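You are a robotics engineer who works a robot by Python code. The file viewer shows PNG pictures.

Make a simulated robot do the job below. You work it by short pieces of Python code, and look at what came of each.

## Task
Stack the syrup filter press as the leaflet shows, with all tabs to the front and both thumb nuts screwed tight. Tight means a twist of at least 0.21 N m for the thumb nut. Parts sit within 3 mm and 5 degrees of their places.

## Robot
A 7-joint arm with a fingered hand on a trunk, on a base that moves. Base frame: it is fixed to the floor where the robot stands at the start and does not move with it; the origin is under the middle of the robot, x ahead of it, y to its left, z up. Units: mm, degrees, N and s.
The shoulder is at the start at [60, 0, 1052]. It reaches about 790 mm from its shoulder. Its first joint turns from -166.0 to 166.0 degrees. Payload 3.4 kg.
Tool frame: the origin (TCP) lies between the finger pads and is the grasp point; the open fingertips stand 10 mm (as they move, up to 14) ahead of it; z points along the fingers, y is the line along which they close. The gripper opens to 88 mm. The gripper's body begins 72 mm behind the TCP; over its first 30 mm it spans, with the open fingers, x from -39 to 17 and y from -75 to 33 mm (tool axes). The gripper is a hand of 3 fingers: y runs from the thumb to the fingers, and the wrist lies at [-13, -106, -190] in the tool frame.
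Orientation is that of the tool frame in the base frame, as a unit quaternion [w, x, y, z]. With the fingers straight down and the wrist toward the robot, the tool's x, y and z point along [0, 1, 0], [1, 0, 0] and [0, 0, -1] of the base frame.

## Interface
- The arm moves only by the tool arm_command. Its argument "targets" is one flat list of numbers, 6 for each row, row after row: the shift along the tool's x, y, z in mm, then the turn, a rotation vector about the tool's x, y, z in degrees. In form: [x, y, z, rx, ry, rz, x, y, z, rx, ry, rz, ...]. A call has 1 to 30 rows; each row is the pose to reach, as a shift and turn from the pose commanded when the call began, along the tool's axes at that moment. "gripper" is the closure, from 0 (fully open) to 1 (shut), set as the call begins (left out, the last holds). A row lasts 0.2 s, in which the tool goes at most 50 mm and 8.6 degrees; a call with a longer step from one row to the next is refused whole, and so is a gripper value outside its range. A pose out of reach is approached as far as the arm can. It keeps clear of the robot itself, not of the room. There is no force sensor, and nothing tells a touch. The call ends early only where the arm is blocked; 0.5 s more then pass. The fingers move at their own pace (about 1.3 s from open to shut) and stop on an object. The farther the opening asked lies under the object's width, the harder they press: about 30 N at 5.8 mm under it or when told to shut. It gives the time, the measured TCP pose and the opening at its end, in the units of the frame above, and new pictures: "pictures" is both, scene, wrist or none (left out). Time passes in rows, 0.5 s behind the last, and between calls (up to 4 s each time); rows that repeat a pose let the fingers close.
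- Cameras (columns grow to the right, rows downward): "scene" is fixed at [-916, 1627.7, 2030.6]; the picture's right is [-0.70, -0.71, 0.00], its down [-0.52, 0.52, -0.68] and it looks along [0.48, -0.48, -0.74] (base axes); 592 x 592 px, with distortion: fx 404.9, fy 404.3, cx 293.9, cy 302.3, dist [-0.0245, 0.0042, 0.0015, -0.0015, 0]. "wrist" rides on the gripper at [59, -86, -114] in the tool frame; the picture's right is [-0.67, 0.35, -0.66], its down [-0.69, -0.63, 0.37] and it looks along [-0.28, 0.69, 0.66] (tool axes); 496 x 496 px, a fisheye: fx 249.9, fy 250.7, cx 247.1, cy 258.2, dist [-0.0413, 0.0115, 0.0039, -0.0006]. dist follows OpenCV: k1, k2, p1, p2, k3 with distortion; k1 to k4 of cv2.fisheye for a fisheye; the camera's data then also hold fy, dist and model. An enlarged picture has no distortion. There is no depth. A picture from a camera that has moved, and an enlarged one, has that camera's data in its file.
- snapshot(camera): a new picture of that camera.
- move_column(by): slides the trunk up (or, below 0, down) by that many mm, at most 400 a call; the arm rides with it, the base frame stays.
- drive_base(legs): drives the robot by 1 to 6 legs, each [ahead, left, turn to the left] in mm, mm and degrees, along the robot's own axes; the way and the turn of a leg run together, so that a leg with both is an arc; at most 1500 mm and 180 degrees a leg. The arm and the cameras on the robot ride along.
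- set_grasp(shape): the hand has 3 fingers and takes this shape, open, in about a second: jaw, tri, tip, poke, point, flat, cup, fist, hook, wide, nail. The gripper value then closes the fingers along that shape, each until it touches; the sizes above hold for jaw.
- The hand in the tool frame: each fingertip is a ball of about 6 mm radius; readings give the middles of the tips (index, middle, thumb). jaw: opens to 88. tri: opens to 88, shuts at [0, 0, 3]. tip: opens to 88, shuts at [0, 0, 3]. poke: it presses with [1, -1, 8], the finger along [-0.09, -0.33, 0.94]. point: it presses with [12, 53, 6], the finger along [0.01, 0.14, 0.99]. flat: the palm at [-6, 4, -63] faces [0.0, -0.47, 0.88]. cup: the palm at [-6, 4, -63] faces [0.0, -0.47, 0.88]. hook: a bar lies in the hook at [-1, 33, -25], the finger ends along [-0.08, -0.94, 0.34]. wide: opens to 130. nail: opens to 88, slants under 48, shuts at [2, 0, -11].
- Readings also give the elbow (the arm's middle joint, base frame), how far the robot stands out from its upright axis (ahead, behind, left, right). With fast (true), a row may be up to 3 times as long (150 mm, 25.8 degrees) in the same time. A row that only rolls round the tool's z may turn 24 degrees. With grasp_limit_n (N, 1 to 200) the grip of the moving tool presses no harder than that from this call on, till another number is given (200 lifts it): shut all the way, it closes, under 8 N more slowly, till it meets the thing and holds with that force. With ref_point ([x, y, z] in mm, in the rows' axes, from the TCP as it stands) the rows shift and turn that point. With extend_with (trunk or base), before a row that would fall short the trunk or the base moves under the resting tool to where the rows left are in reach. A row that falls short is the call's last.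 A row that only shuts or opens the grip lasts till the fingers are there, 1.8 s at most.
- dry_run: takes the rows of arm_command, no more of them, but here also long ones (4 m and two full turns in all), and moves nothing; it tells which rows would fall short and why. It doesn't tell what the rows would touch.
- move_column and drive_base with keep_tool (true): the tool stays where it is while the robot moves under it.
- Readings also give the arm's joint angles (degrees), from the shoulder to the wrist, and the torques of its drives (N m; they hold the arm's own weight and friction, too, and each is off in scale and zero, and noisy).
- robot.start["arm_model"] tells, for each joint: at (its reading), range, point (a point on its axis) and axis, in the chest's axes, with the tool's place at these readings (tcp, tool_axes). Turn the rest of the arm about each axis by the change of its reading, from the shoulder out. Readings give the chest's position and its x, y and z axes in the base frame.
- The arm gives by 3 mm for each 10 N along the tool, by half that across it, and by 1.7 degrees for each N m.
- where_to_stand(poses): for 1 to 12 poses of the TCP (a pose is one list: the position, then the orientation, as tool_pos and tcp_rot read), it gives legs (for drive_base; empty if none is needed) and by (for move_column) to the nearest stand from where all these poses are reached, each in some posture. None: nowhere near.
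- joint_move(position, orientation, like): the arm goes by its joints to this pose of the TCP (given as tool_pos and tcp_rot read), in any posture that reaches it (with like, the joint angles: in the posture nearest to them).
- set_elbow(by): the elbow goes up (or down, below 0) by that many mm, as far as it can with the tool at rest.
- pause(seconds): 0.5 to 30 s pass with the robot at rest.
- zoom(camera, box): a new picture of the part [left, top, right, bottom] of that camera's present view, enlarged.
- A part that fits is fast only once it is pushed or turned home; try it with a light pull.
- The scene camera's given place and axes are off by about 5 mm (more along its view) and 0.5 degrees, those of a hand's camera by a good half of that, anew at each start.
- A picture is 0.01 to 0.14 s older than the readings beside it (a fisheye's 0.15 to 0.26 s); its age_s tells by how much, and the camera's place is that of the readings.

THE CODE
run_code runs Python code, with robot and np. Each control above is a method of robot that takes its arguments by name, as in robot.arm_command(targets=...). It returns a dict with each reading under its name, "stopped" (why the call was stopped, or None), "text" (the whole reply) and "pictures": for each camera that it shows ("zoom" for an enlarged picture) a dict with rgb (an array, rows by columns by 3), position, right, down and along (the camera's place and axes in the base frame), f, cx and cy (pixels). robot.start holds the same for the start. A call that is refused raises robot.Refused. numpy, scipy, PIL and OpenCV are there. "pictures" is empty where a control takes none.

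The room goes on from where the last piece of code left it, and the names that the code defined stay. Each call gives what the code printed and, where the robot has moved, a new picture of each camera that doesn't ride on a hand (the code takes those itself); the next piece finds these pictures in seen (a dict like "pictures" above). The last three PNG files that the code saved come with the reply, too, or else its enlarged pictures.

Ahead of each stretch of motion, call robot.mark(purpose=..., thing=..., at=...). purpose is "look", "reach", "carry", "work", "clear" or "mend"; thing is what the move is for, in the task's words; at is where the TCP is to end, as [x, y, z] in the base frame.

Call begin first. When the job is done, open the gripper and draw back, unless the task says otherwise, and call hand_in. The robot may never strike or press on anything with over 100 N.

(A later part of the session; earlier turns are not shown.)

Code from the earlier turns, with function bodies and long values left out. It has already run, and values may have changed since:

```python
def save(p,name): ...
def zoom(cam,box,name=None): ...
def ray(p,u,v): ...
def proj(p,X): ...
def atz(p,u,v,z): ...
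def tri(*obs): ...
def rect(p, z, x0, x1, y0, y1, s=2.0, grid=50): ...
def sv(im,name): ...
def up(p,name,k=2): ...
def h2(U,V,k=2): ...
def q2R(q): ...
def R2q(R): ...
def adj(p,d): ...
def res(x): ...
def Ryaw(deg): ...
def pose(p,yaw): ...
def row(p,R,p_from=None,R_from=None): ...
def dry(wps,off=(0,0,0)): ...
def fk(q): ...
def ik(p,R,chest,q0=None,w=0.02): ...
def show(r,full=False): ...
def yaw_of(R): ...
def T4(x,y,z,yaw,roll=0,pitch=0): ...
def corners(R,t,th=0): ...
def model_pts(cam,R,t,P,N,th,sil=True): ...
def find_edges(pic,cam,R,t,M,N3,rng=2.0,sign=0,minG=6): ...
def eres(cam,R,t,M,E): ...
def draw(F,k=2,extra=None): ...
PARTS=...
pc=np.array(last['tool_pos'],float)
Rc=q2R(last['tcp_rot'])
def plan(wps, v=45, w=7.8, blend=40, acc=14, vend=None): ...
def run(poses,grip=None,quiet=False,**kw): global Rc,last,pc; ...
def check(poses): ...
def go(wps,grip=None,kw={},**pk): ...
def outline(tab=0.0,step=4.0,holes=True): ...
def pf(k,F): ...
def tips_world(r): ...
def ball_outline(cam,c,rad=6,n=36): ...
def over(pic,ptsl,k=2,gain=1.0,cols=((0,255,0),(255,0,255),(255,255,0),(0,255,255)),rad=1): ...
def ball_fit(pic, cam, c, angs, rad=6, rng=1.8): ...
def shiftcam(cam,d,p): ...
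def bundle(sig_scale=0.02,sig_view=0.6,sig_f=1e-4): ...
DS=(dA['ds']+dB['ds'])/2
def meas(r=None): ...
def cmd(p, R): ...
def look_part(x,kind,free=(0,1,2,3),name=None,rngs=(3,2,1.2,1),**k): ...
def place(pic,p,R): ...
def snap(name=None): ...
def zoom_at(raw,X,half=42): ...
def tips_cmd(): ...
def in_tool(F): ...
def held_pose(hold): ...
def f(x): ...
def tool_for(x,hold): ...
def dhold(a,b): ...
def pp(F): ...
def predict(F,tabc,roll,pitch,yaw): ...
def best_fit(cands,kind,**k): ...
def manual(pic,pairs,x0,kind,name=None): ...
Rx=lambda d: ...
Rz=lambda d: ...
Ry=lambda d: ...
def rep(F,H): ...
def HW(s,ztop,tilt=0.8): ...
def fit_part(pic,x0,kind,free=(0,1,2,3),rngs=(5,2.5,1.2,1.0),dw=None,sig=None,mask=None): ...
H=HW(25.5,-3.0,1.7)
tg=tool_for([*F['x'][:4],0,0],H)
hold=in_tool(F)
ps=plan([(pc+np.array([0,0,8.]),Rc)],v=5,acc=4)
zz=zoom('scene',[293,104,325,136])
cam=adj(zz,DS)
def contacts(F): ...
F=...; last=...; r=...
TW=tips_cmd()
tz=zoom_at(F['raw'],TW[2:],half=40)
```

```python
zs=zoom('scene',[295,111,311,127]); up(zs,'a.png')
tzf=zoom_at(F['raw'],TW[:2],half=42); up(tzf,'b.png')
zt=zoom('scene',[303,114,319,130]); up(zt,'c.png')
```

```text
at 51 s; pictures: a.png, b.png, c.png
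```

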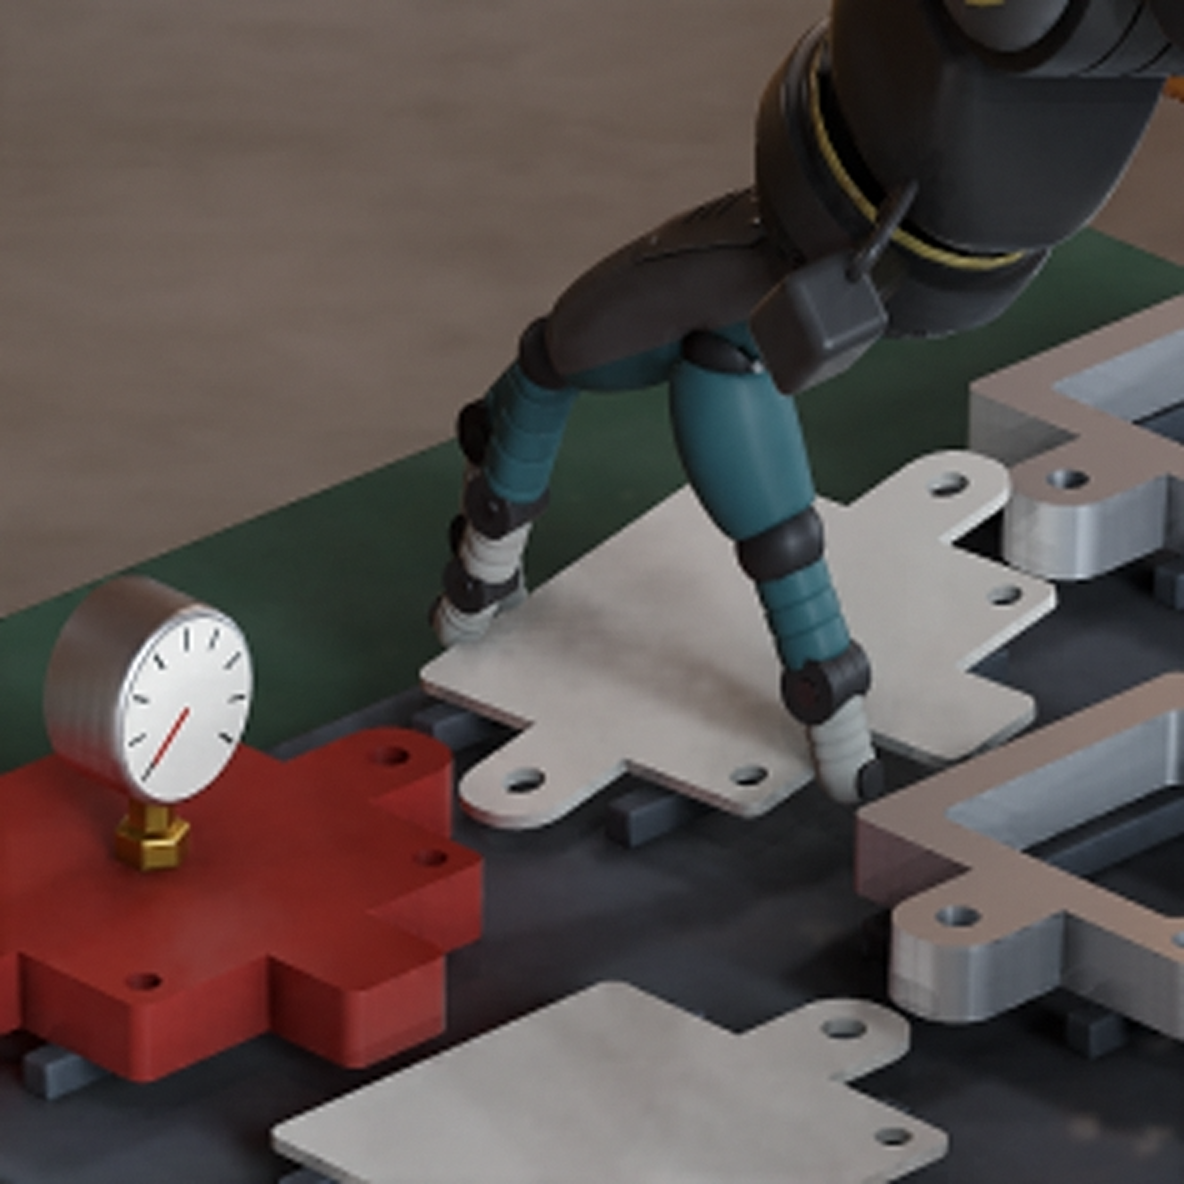

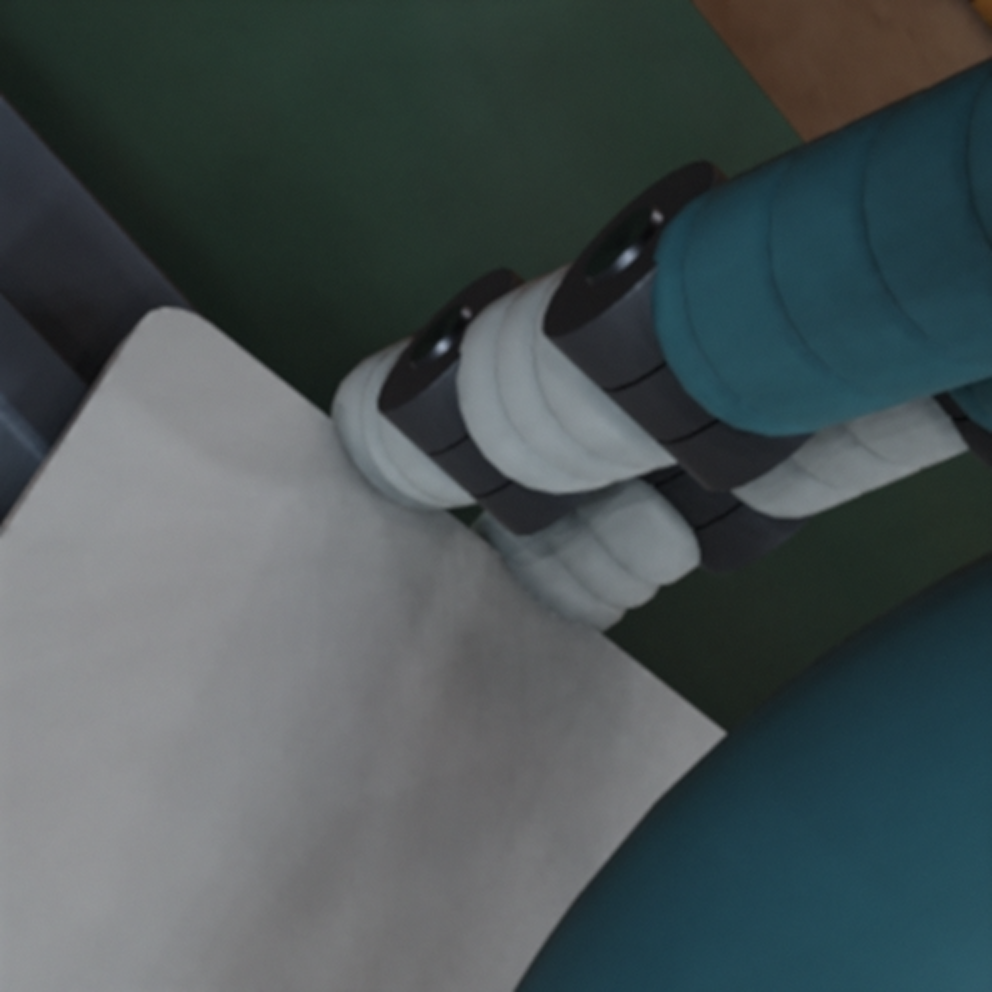

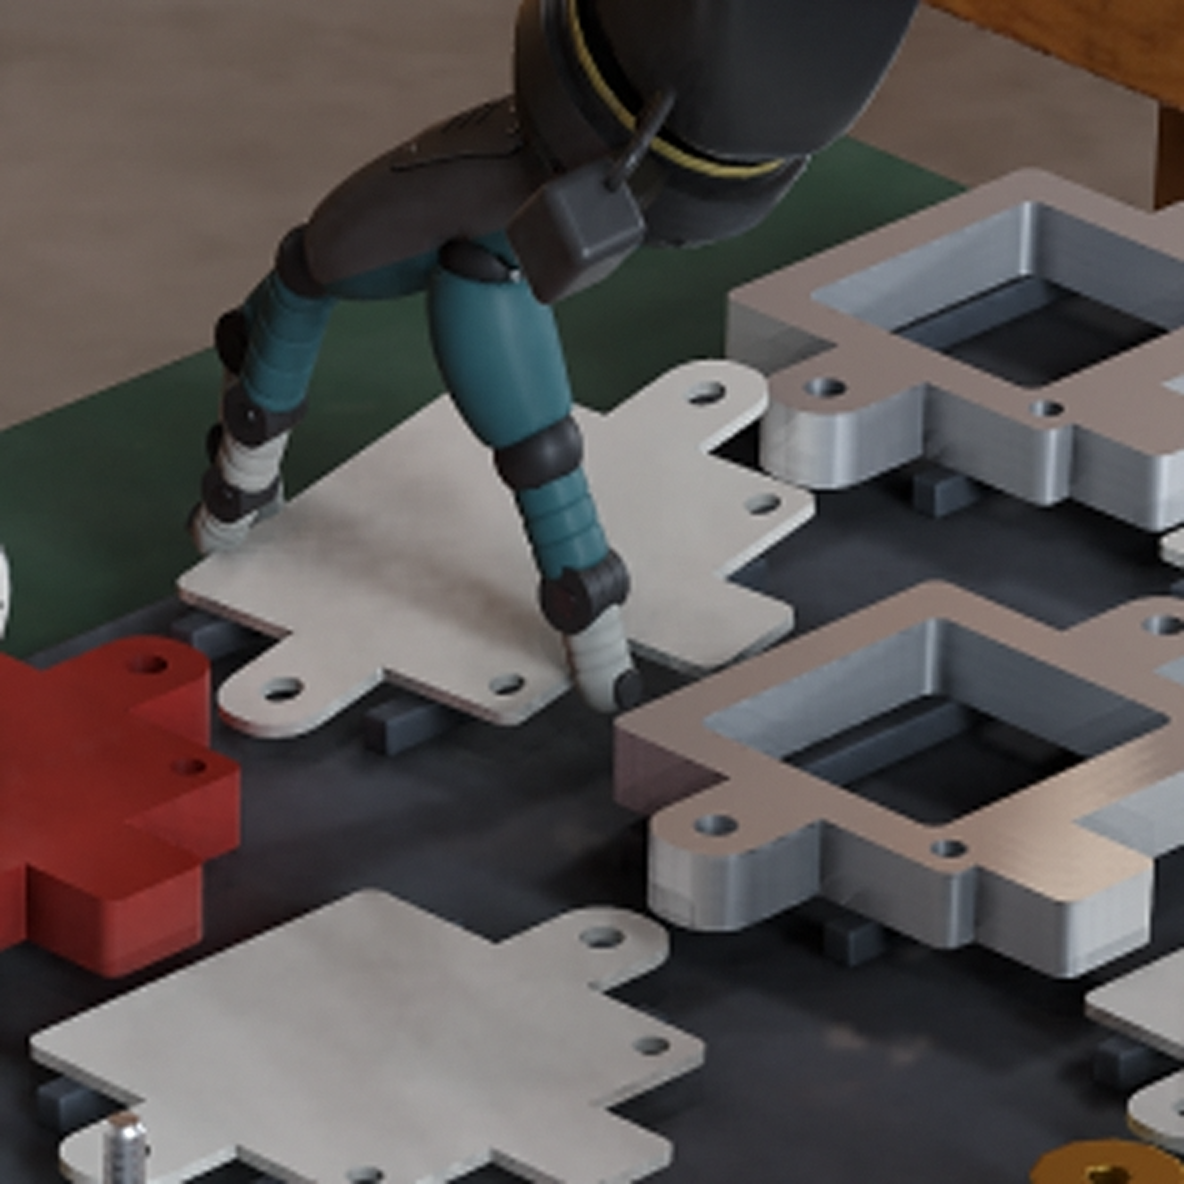

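```python
hold=in_tool(F); x=F['x'].copy(); x[4]=0; x[5]=0; x[2]=885.5
tg=tool_for(x,hold); print(tg[0])
robot.mark(purpose='mend',thing='first filter paper',at=[float(v) for v in tg[0]])
ps=plan([tg],v=10,w=3,acc=5); ps+=[ps[-1]]*2
if check(ps): r=run(ps)
F=best_fit([held_pose(hold),list(np.array(held_pose(hold))+[0,0,2,0,-6,0]),[930.5,-283,879.3,2,0,0]],'paper'); pf('P3',F); contacts(F); print(dhold(hold,in_tool(F))); pp(F); sv(draw(F),'a.png')
zz=zoom('scene',[293,104,325,136],'c.png')
```

```text
[ 929.89 -256.6   885.58]
t 52.8 pos [930.6, -257.7, 886.3] yaw 1.78 z-axis [0.0462, 0.1712, -0.9841] grip 85.9 stop None
   tips [[4.9, 45.4, 3.3], [-9.3, 52.5, 1.6], [-0.2, -49.1, 2.4]] q [44.3, 83.1, 56.4, 35.8, -31.0, 42.9, -27.4] tq [-0.52, -11.1, 2.36, -2.04, -0.02, -0.15, -0.02]
   meas-cmd [ 0.71 -1.1   0.72] [-0.07 -0.01  0.11] rows 7
P3 [ 936.89 -282.68  879.08   -0.53    0.03    0.19] n 101 rms 0.13 bias 0.25
   tips in part frame [[38.0, 33.1, 6.6], [45.6, 19.1, 6.2], [-56.1, 24.4, 1.3]]
(array([-1.43,  5.69,  6.58]), array([ 0.03,  0.19, -2.52]))
    earL [ 937.62 -201.68  876.12] tool [52.17  8.82 19.13]
    earR [ 936.13 -363.68  876.04] tool [-107.29    2.64   -8.78]
    tab [ 873.88 -282.1   877.79] tool [-24.34 -57.04   0.67]
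    backL [ 979.33 -233.07  875.97] tool [19.68 49.54 15.81]
at 53 s; pictures: scene, a.png, c.png
```

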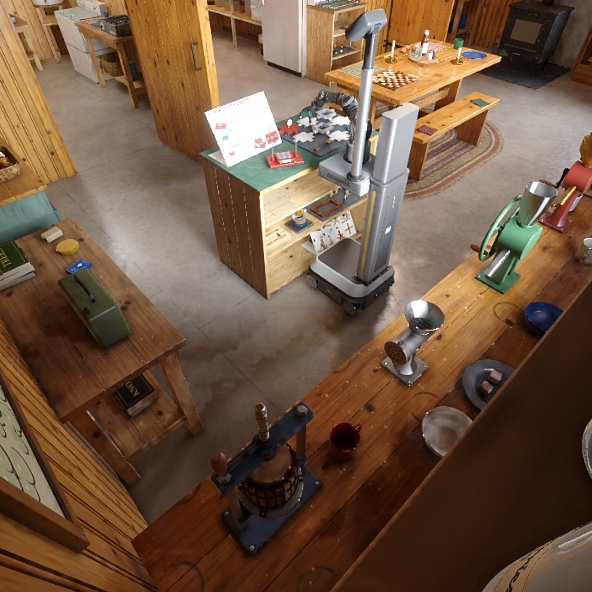

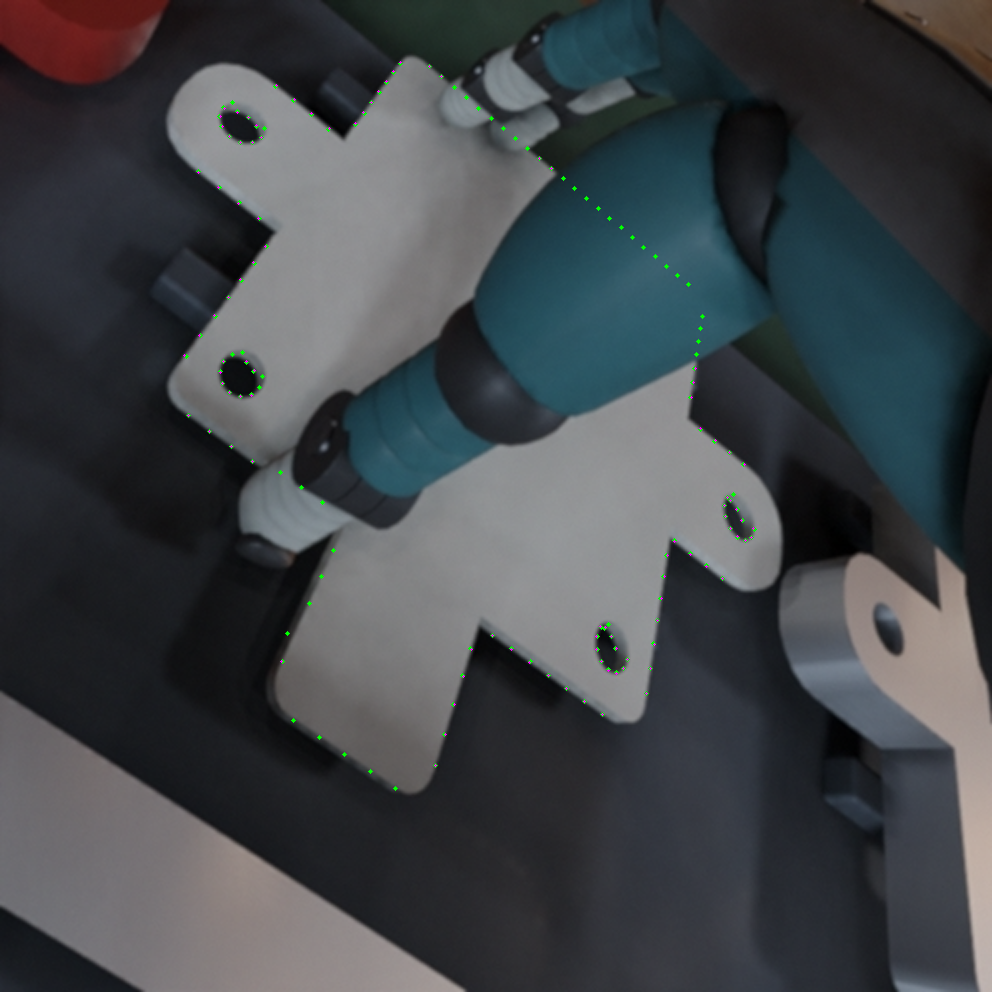

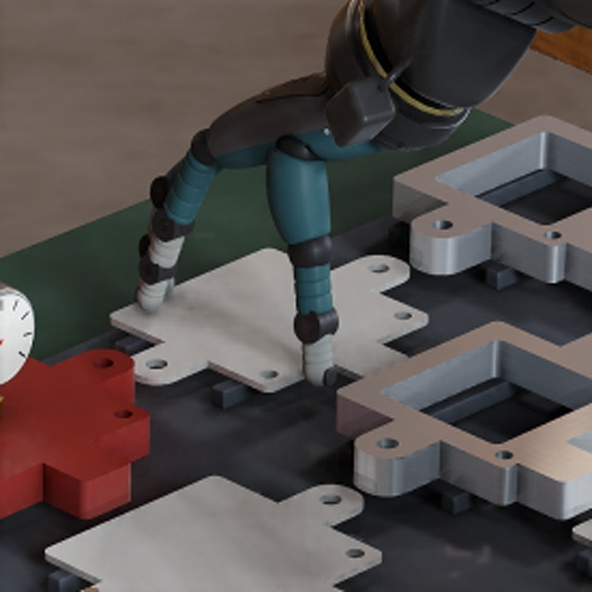

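```python
PARTS['P3']=('paper',[936.9,-282.7,879.3,-0.5])
HT=(np.array([62.3,0.3,1.3]),Rx(1.0)@np.diag([1,-1,-1.]))
tg=tool_for([*PARTS['P3'][1],0,0],HT)
robot.mark(purpose='mend',thing='first filter paper',at=[float(v) for v in tg[0]])
r=go([(pc+[0,0,25],Rc),(tg[0]+[0,0,30],tg[1])],grip=1-88/130,blend=20,kw=dict(grasp_limit_n=200))
r=robot.set_grasp(shape='jaw'); last=r; show(r)
ps=plan([(tg[0]+[0,0,12],tg[1])],v=7,acc=4); r=run(ps+[ps[-1]],grip=1-40/88)
F=look_part(PARTS['P3'][1],'paper'); pf('P3',F)
tg=tool_for([*F['x'][:4],0,0],HT)
ps=plan([tg],v=6,acc=4); r=run(ps+[ps[-1]])
F=look_part(F['x'],'paper',free=range(6),name='a.png'); pf('P3',F); rep(F,HT); contacts(F)
```

```text
t 56.2 pos [873.6, -282.3, 911.0] yaw -90.46 z-axis [-0.0021, -0.016, -0.9999] grip 87.2 stop None
   tips [[5.0, 47.6, 2.9], [-9.2, 49.5, 3.0], [-0.3, -49.9, 0.7]] q [12.0, 68.0, -4.7, 40.9, -35.9, 66.3, 90.4] tq [-0.39, -11.71, -0.25, -6.23, -0.34, 0.06, -0.03]
   meas-cmd [-1.01 -0.47  0.41] [0.08 0.11 0.04] rows 15
t 57.1 pos [873.6, -282.4, 911.1] yaw -90.46 z-axis [-0.0041, -0.016, -0.9999] grip 86.9 stop None
   tips [[5.0, 47.6, 2.9], [-9.2, 49.5, 3.0], [-0.3, -49.9, 0.7]] q [12.0, 68.0, -4.6, 40.9, -35.9, 66.3, 90.3] tq [-0.34, -12.07, -0.3, -5.84, -0.35, -0.03, -0.03]
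t 58.7 pos [874.6, -283.9, 893.9] yaw -90.46 z-axis [-0.0041, -0.016, -0.9999] grip 37.1 stop None
   tips [[5.6, 22.4, 2.9], [-9.1, 24.4, 2.3], [0.2, -22.8, 2.2]] q [11.9, 70.3, -5.0, 40.1, -35.9, 65.0, 91.3] tq [-0.28, -12.37, -0.24, -5.74, -0.37, 0.0, -0.01]
   meas-cmd [-0.01 -2.07  1.31] [0.08 0.22 0.04] rows 5
P3 [ 936.98 -284.11  878.47   -2.35    0.      0.  ] n 116 rms 0.12 bias 0.25
t 59.8 pos [874.9, -280.8, 879.9] yaw -92.29 z-axis [-0.0043, -0.0159, -0.9999] grip 40.3 stop None
   tips [[4.7, 25.8, 2.8], [-8.5, 26.6, 3.5], [0.1, -27.2, 2.7]] q [11.7, 73.5, -5.2, 36.7, -35.5, 66.5, 92.9] tq [-0.52, -11.9, -0.31, -6.13, -0.37, 0.09, 0.02]
   meas-cmd [0.15 0.43 0.14] [0.09 0.21 0.06] rows 4
P3 [ 937.34 -285.08  878.1    -2.43    0.08   -0.11] n 123 rms 0.11 bias 0.25
   in tool [62.7   1.24  1.69] rot vs wanted (roll,pitch,yaw) [ 0.08 -0.11 -0.08]
   tips in part frame [[-58.0, -24.7, -0.5], [-71.2, -25.5, -1.2], [-62.6, 28.3, -1.4]]
at 60 s; pictures: scene, a.png
```

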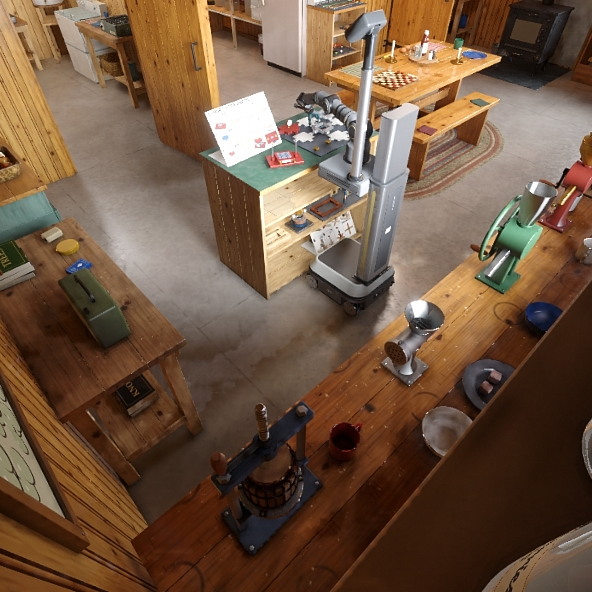

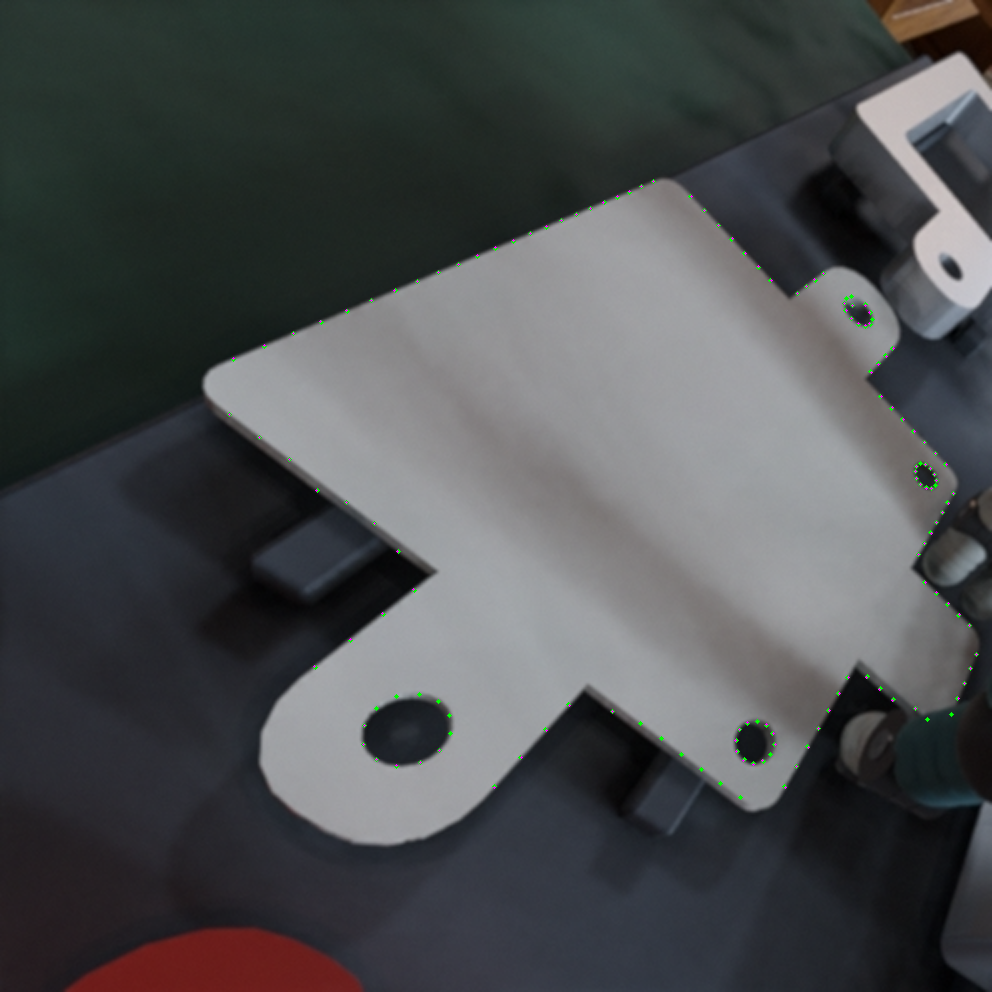

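```python
p=pc+Rc@np.array([0.3,0.8,0.2])
r=run([(p,Rc)]*4,grip=1-20/88,grasp_limit_n=16)
F=look_part(F['x'],'paper',free=range(6)); pf('P3',F); rep(F,HT); contacts(F); hold=in_tool(F)
robot.mark(purpose='carry',thing='first filter paper',at=[632,186,900])
if abs(F['x'][4])<1.5 and abs(F['x'][5])<1.5:
    ps=plan([(pc+np.array([0,0,6.]),Rc)],v=4,acc=4); r=run(ps+[ps[-1]]*2)
    F=best_fit([held_pose(hold),list(np.array(held_pose(hold))+[0,0,-4,0,0,4]),list(np.array(held_pose(hold))+[0,0,0,0,-7,0])],'paper'); pf('P3',F); rep(F,HT); contacts(F); pp(F)
sv(draw(F),'a.png')
TW=tips_cmd(); tz=zoom_at(F['raw'],TW,half=50); sv(over(tz,[np.vstack([ball_outline(tz,c,5.75) for c in TW])],gain=1.6),'b.png')
```

```text
t 61.6 pos [875.7, -284.5, 880.5] yaw -92.29 z-axis [-0.0043, -0.0159, -0.9999] grip 14.9 stop None
   tips [[4.7, 19.4, 4.1], [-8.7, 14.9, 3.7], [-0.4, -18.2, 3.7]] q [12.0, 74.0, -5.2, 35.8, -35.4, 66.8, 92.5] tq [-0.26, -11.7, 0.23, -5.24, -0.18, 0.08, -0.08]
   meas-cmd [ 0.68 -2.45  0.92] [0.09 0.21 0.06] rows 4
P3 [ 940.39 -284.43  885.59    0.9     0.41   12.98] n 110 rms 0.14 bias 0.25
   in tool [65.41 -0.2  -6.02] rot vs wanted (roll,pitch,yaw) [ 0.04 12.99  3.19]
   tips in part frame [[-58.0, -16.5, -23.3], [-70.8, -11.2, -25.9], [-60.8, 21.4, -24.5]]
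at 62 s; pictures: scene, a.png, b.png
```

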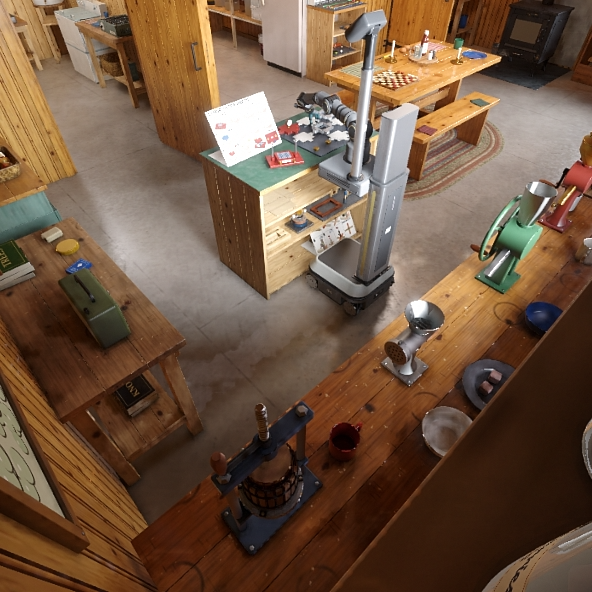

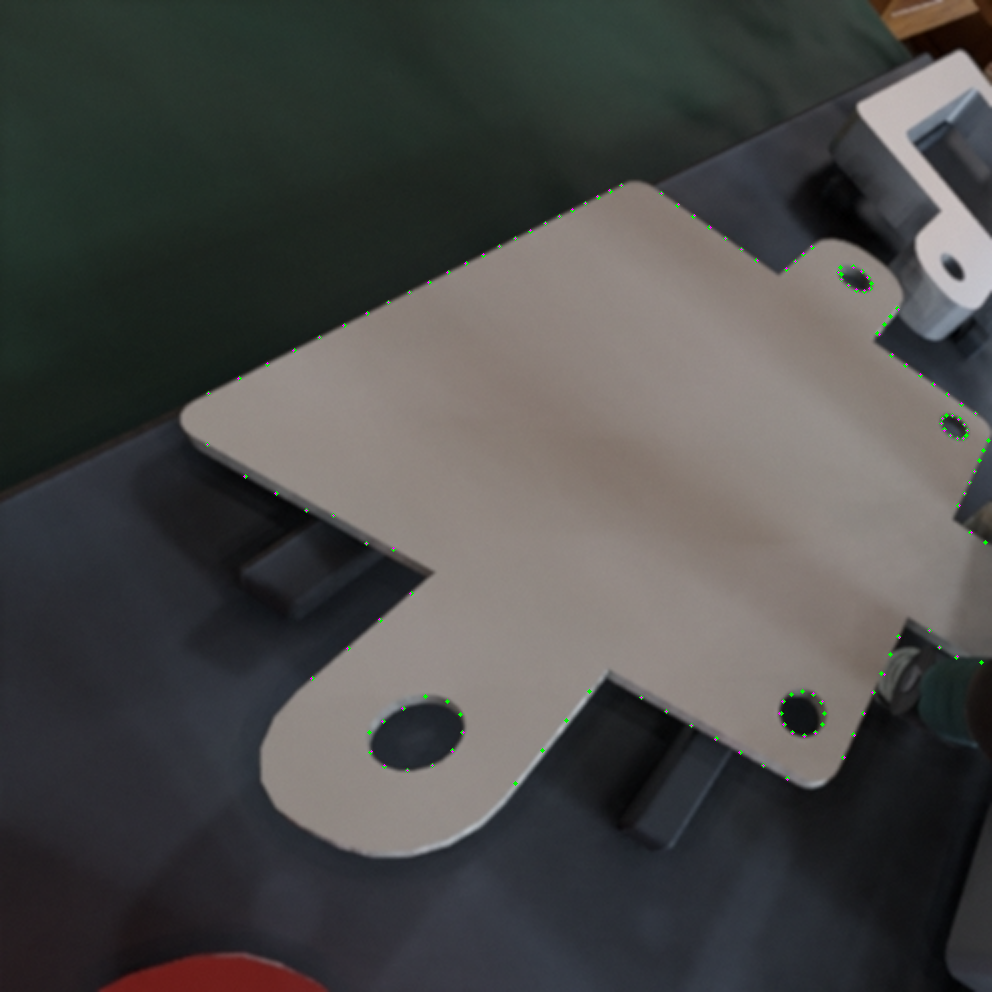

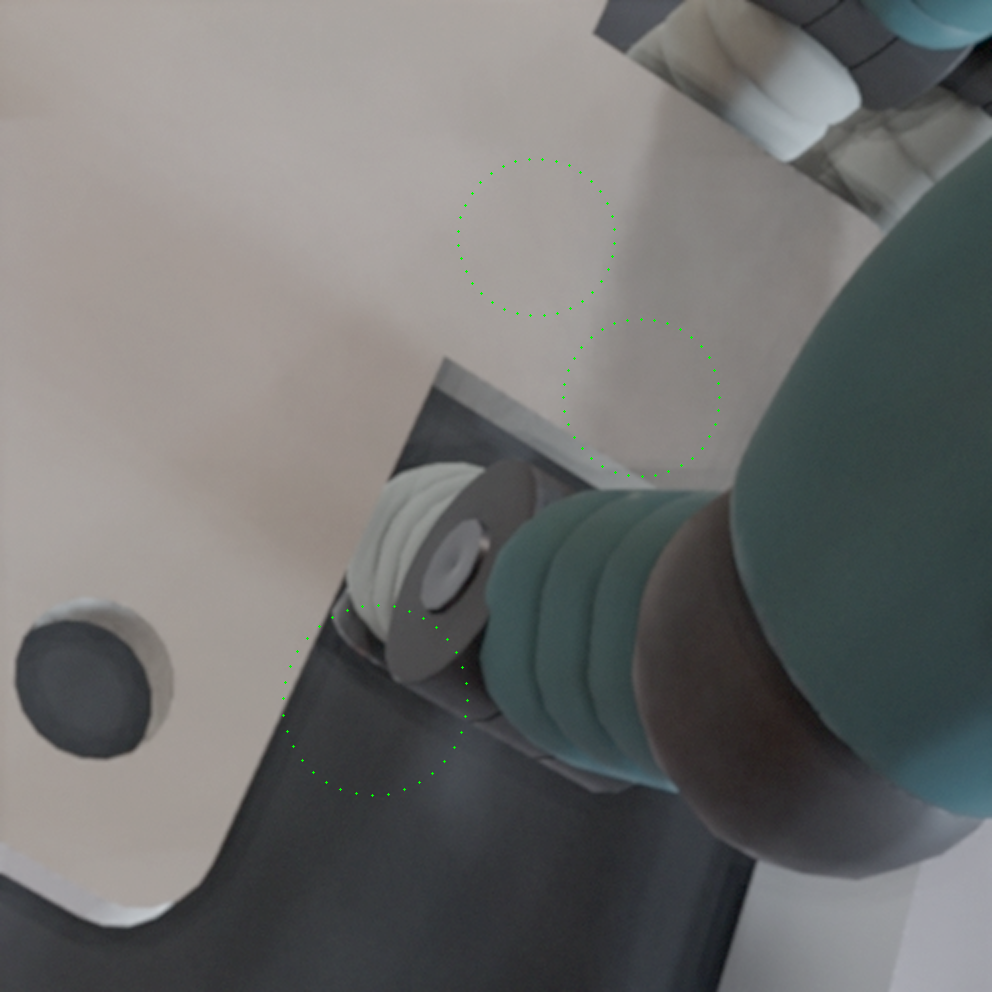

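```python
r=robot.pause(seconds=0.5); last=r; show(r)
F=look_part(F['x'],'paper',free=range(6),name='a.png',rngs=(5,3,2,1.2,1)); pf('P3',F); rep(F,HT); contacts(F); pp(F)
TW=tips_cmd(); tz=zoom_at(F['raw'],TW,half=65); sv(over(tz,[np.vstack([ball_outline(tz,c,5.75) for c in TW])],gain=1.6),'b.png')
zz=zoom('scene',[305,112,325,132]); up(zz,'c.png')
```

```text
t 62.1 pos [874.4, -283.7, 879.3] yaw -92.29 z-axis [-0.0043, -0.0159, -0.9999] grip 22.4 stop None
   tips [[5.9, 16.4, 3.0], [-9.4, 16.4, 3.6], [0.0, -17.7, 1.8]] q [12.0, 74.0, -5.2, 35.8, -35.4, 66.8, 92.5] tq [-0.34, -11.75, -0.32, -6.02, -0.39, -0.04, 0.02]
P3 [ 939.75 -283.57  880.51   -0.47    0.04    3.25] n 108 rms 0.11 bias 0.25
   in tool [64.74 -1.12 -0.96] rot vs wanted (roll,pitch,yaw) [-0.01  3.26  1.88]
   tips in part frame [[-59.1, -15.6, -7.0], [-74.3, -15.2, -8.5], [-63.9, 18.6, -6.7]]
    earL [ 940.25 -202.57  877.58] tool [ 61.92 -82.11   0.57]
    earR [ 938.91 -364.57  877.46] tool [67.23 79.78  3.51]
    tab [ 876.77 -283.05  882.59] tool [ 1.79  0.98 -3.  ]
    backL [ 981.93 -233.92  875.17] tool [104.85 -52.55   3.49]
at 62 s; pictures: scene, a.png, b.png, c.png
```

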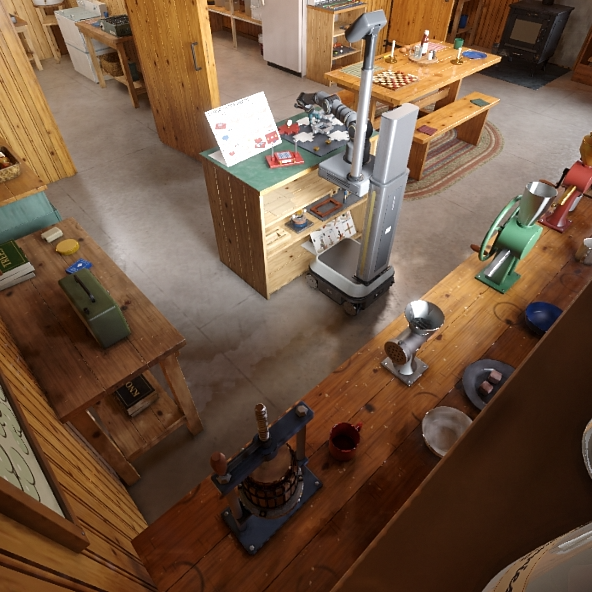

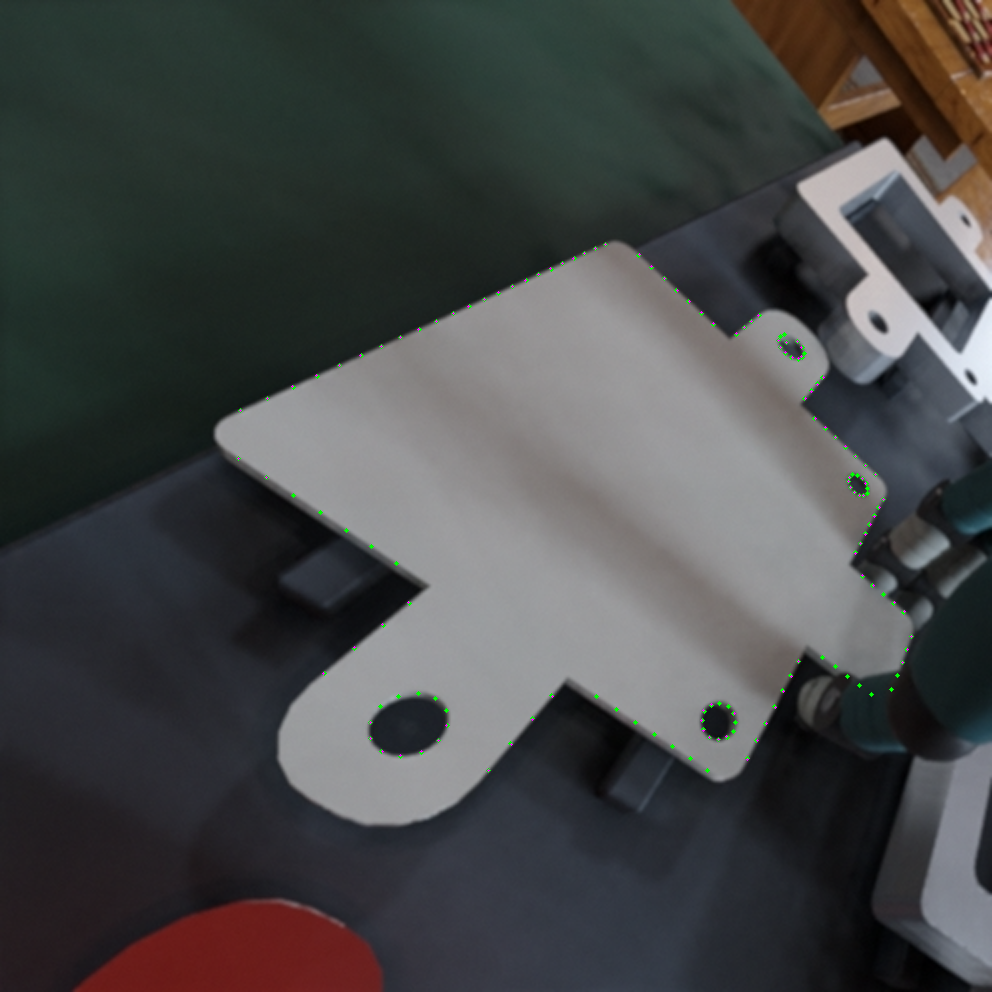

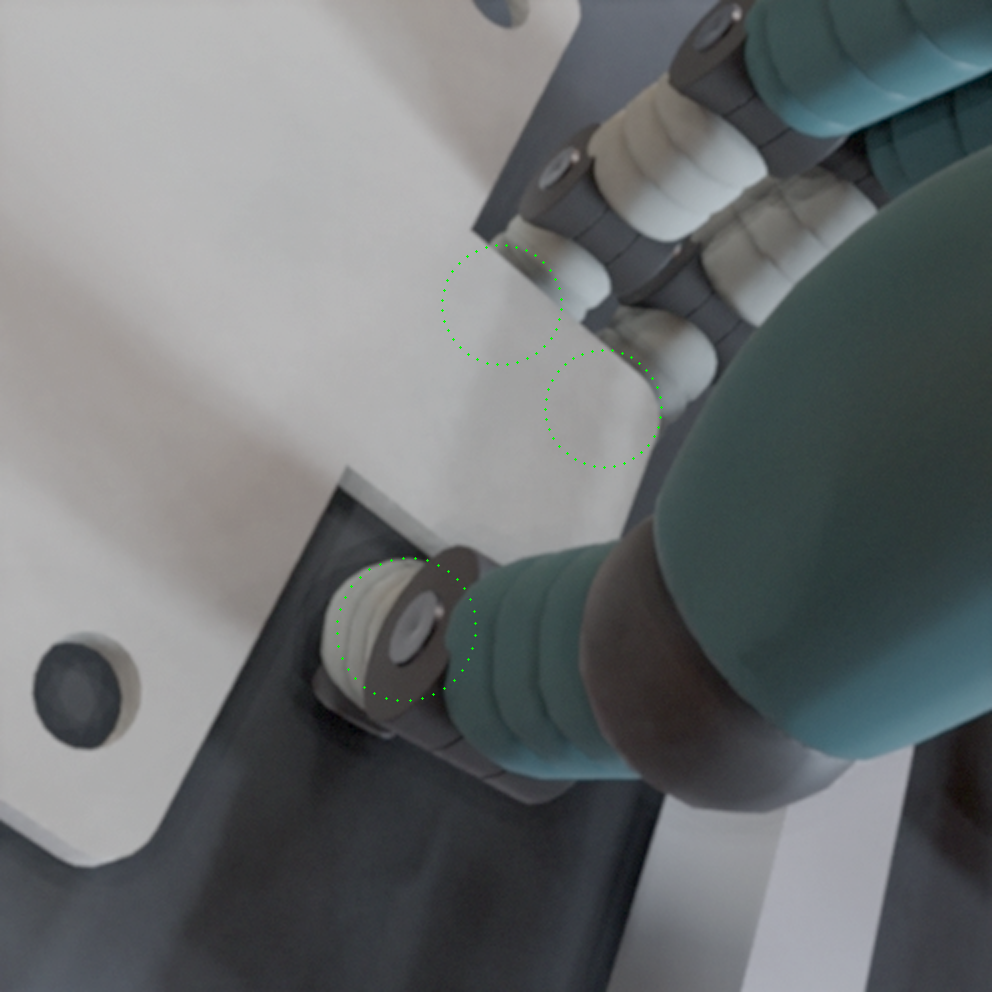

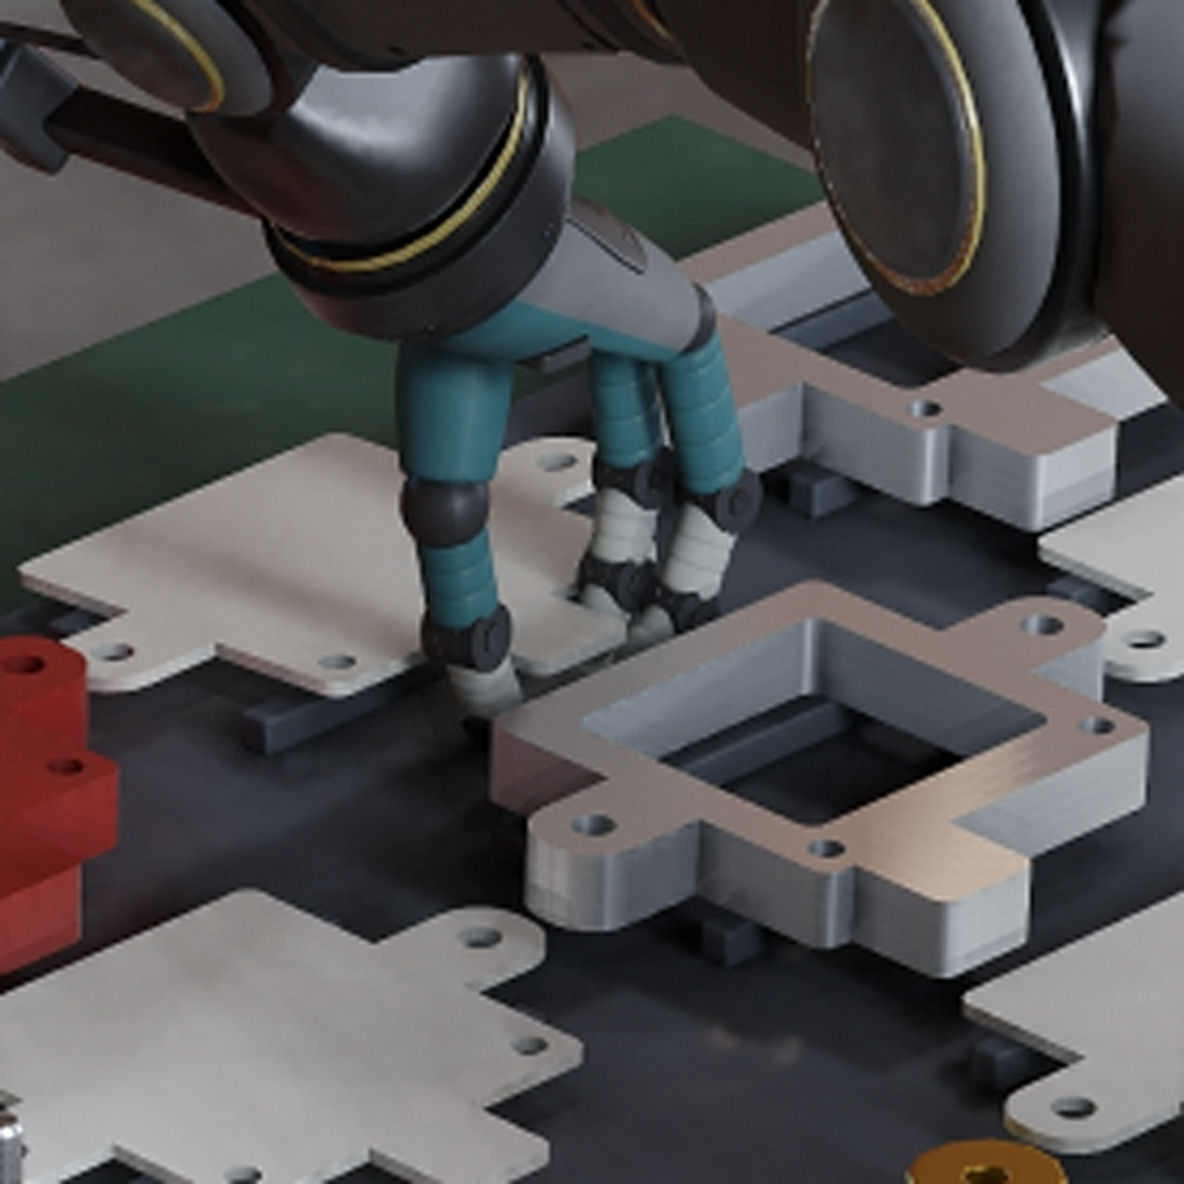

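```python
robot.mark(purpose='mend',thing='first filter paper',at=[876,-283,881])
r=run([(pc,Rc)]*2,grip=1-37/88)
F=look_part([939.5,-283.5,878.3,-0.5,0,0],'paper'); pf('P3',F)
HT=(np.array([62.3,1.0,3.0]),Rx(1.0)@np.diag([1,-1,-1.]))
tg=tool_for([*F['x'][:4],0,0],HT); print(tg[0]-pc)
r=run([tg]*2)
F=look_part(F['x'],'paper',free=range(6)); pf('P3',F); rep(F,HT); contacts(F)
tg=tool_for([*F['x'][:4],0,0],HT); print(tg[0]-pc)
r=run([tg]*5,grip=1.0,grasp_limit_n=5)
F=look_part(F['x'],'paper',free=range(6)); pf('P3',F); rep(F,HT); contacts(F); hold=in_tool(F)
TW=tips_cmd(); tz=zoom_at(F['raw'],TW,half=50); sv(over(tz,[np.vstack([ball_outline(tz,c,5.75) for c in TW])],gain=1.6),'b.png')
zz=zoom('scene',[305,112,325,132]); up(zz,'c.png')
```

```text
t 63.0 pos [874.4, -283.8, 879.3] yaw -92.29 z-axis [-0.0043, -0.0159, -0.9999] grip 36.6 stop None
   tips [[5.3, 23.8, 2.8], [-10.0, 24.4, 3.1], [0.0, -25.6, 1.5]] q [11.9, 74.0, -5.2, 35.8, -35.4, 66.8, 92.5] tq [-0.27, -12.15, -0.17, -5.81, -0.38, 0.0, -0.02]
   meas-cmd [-0.62 -1.75 -0.28] [0.09 0.21 0.06] rows 2
P3 [ 939.89 -283.67  879.08    0.08    0.      0.  ] n 118 rms 0.12 bias 0.25
[ 2.58 -0.66  2.49]
t 63.9 pos [877.2, -283.8, 881.7] yaw -90.00 z-axis [-0.002, -0.018, -0.9998] grip 36.6 stop None
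   tips [[5.3, 23.8, 2.8], [-10.0, 24.4, 3.1], [0.0, -25.6, 1.5]] q [12.0, 72.8, -5.1, 37.7, -35.8, 64.8, 91.1] tq [-0.58, -12.45, -0.35, -5.5, -0.36, -0.09, 0.01]
   meas-cmd [-0.39 -1.1  -0.36] [-0.03  0.11 -0.08] rows 2
P3 [ 939.92 -283.73  879.63    0.27    0.11   -0.18] n 122 rms 0.11 bias 0.25
   in tool [62.33  1.06  2.45] rot vs wanted (roll,pitch,yaw) [ 0.11 -0.18  0.2 ]
   tips in part frame [[-57.1, -22.5, 0.3], [-72.4, -23.1, 0.0], [-62.2, 26.9, 0.6]]
[ 0.02 -0.27  0.55]
t 65.4 pos [876.0, -283.2, 882.8] yaw -89.54 z-axis [-0.0019, -0.016, -0.9999] grip 21.8 stop None
   tips [[6.4, 17.2, 3.8], [-8.2, 16.6, 4.2], [0.3, -20.2, 2.9]] q [12.0, 72.0, -5.2, 38.9, -35.9, 64.1, 90.9] tq [-0.34, -12.09, -0.22, -5.96, -0.34, 0.0, -0.03]
   meas-cmd [-1.62 -0.23  0.18] [0.08 0.12 0.18] rows 5
P3 [ 940.81 -282.83  879.14    0.63    0.11   -0.07] n 113 rms 0.11 bias 0.25
   in tool [63.2   0.1   3.48] rot vs wanted (roll,pitch,yaw) [ 0.11 -0.07  0.35]
   tips in part frame [[-56.9, -16.8, 0.1], [-71.5, -16.1, -0.3], [-62.8, 20.7, 0.3]]
at 65 s; pictures: scene, b.png, c.png
```

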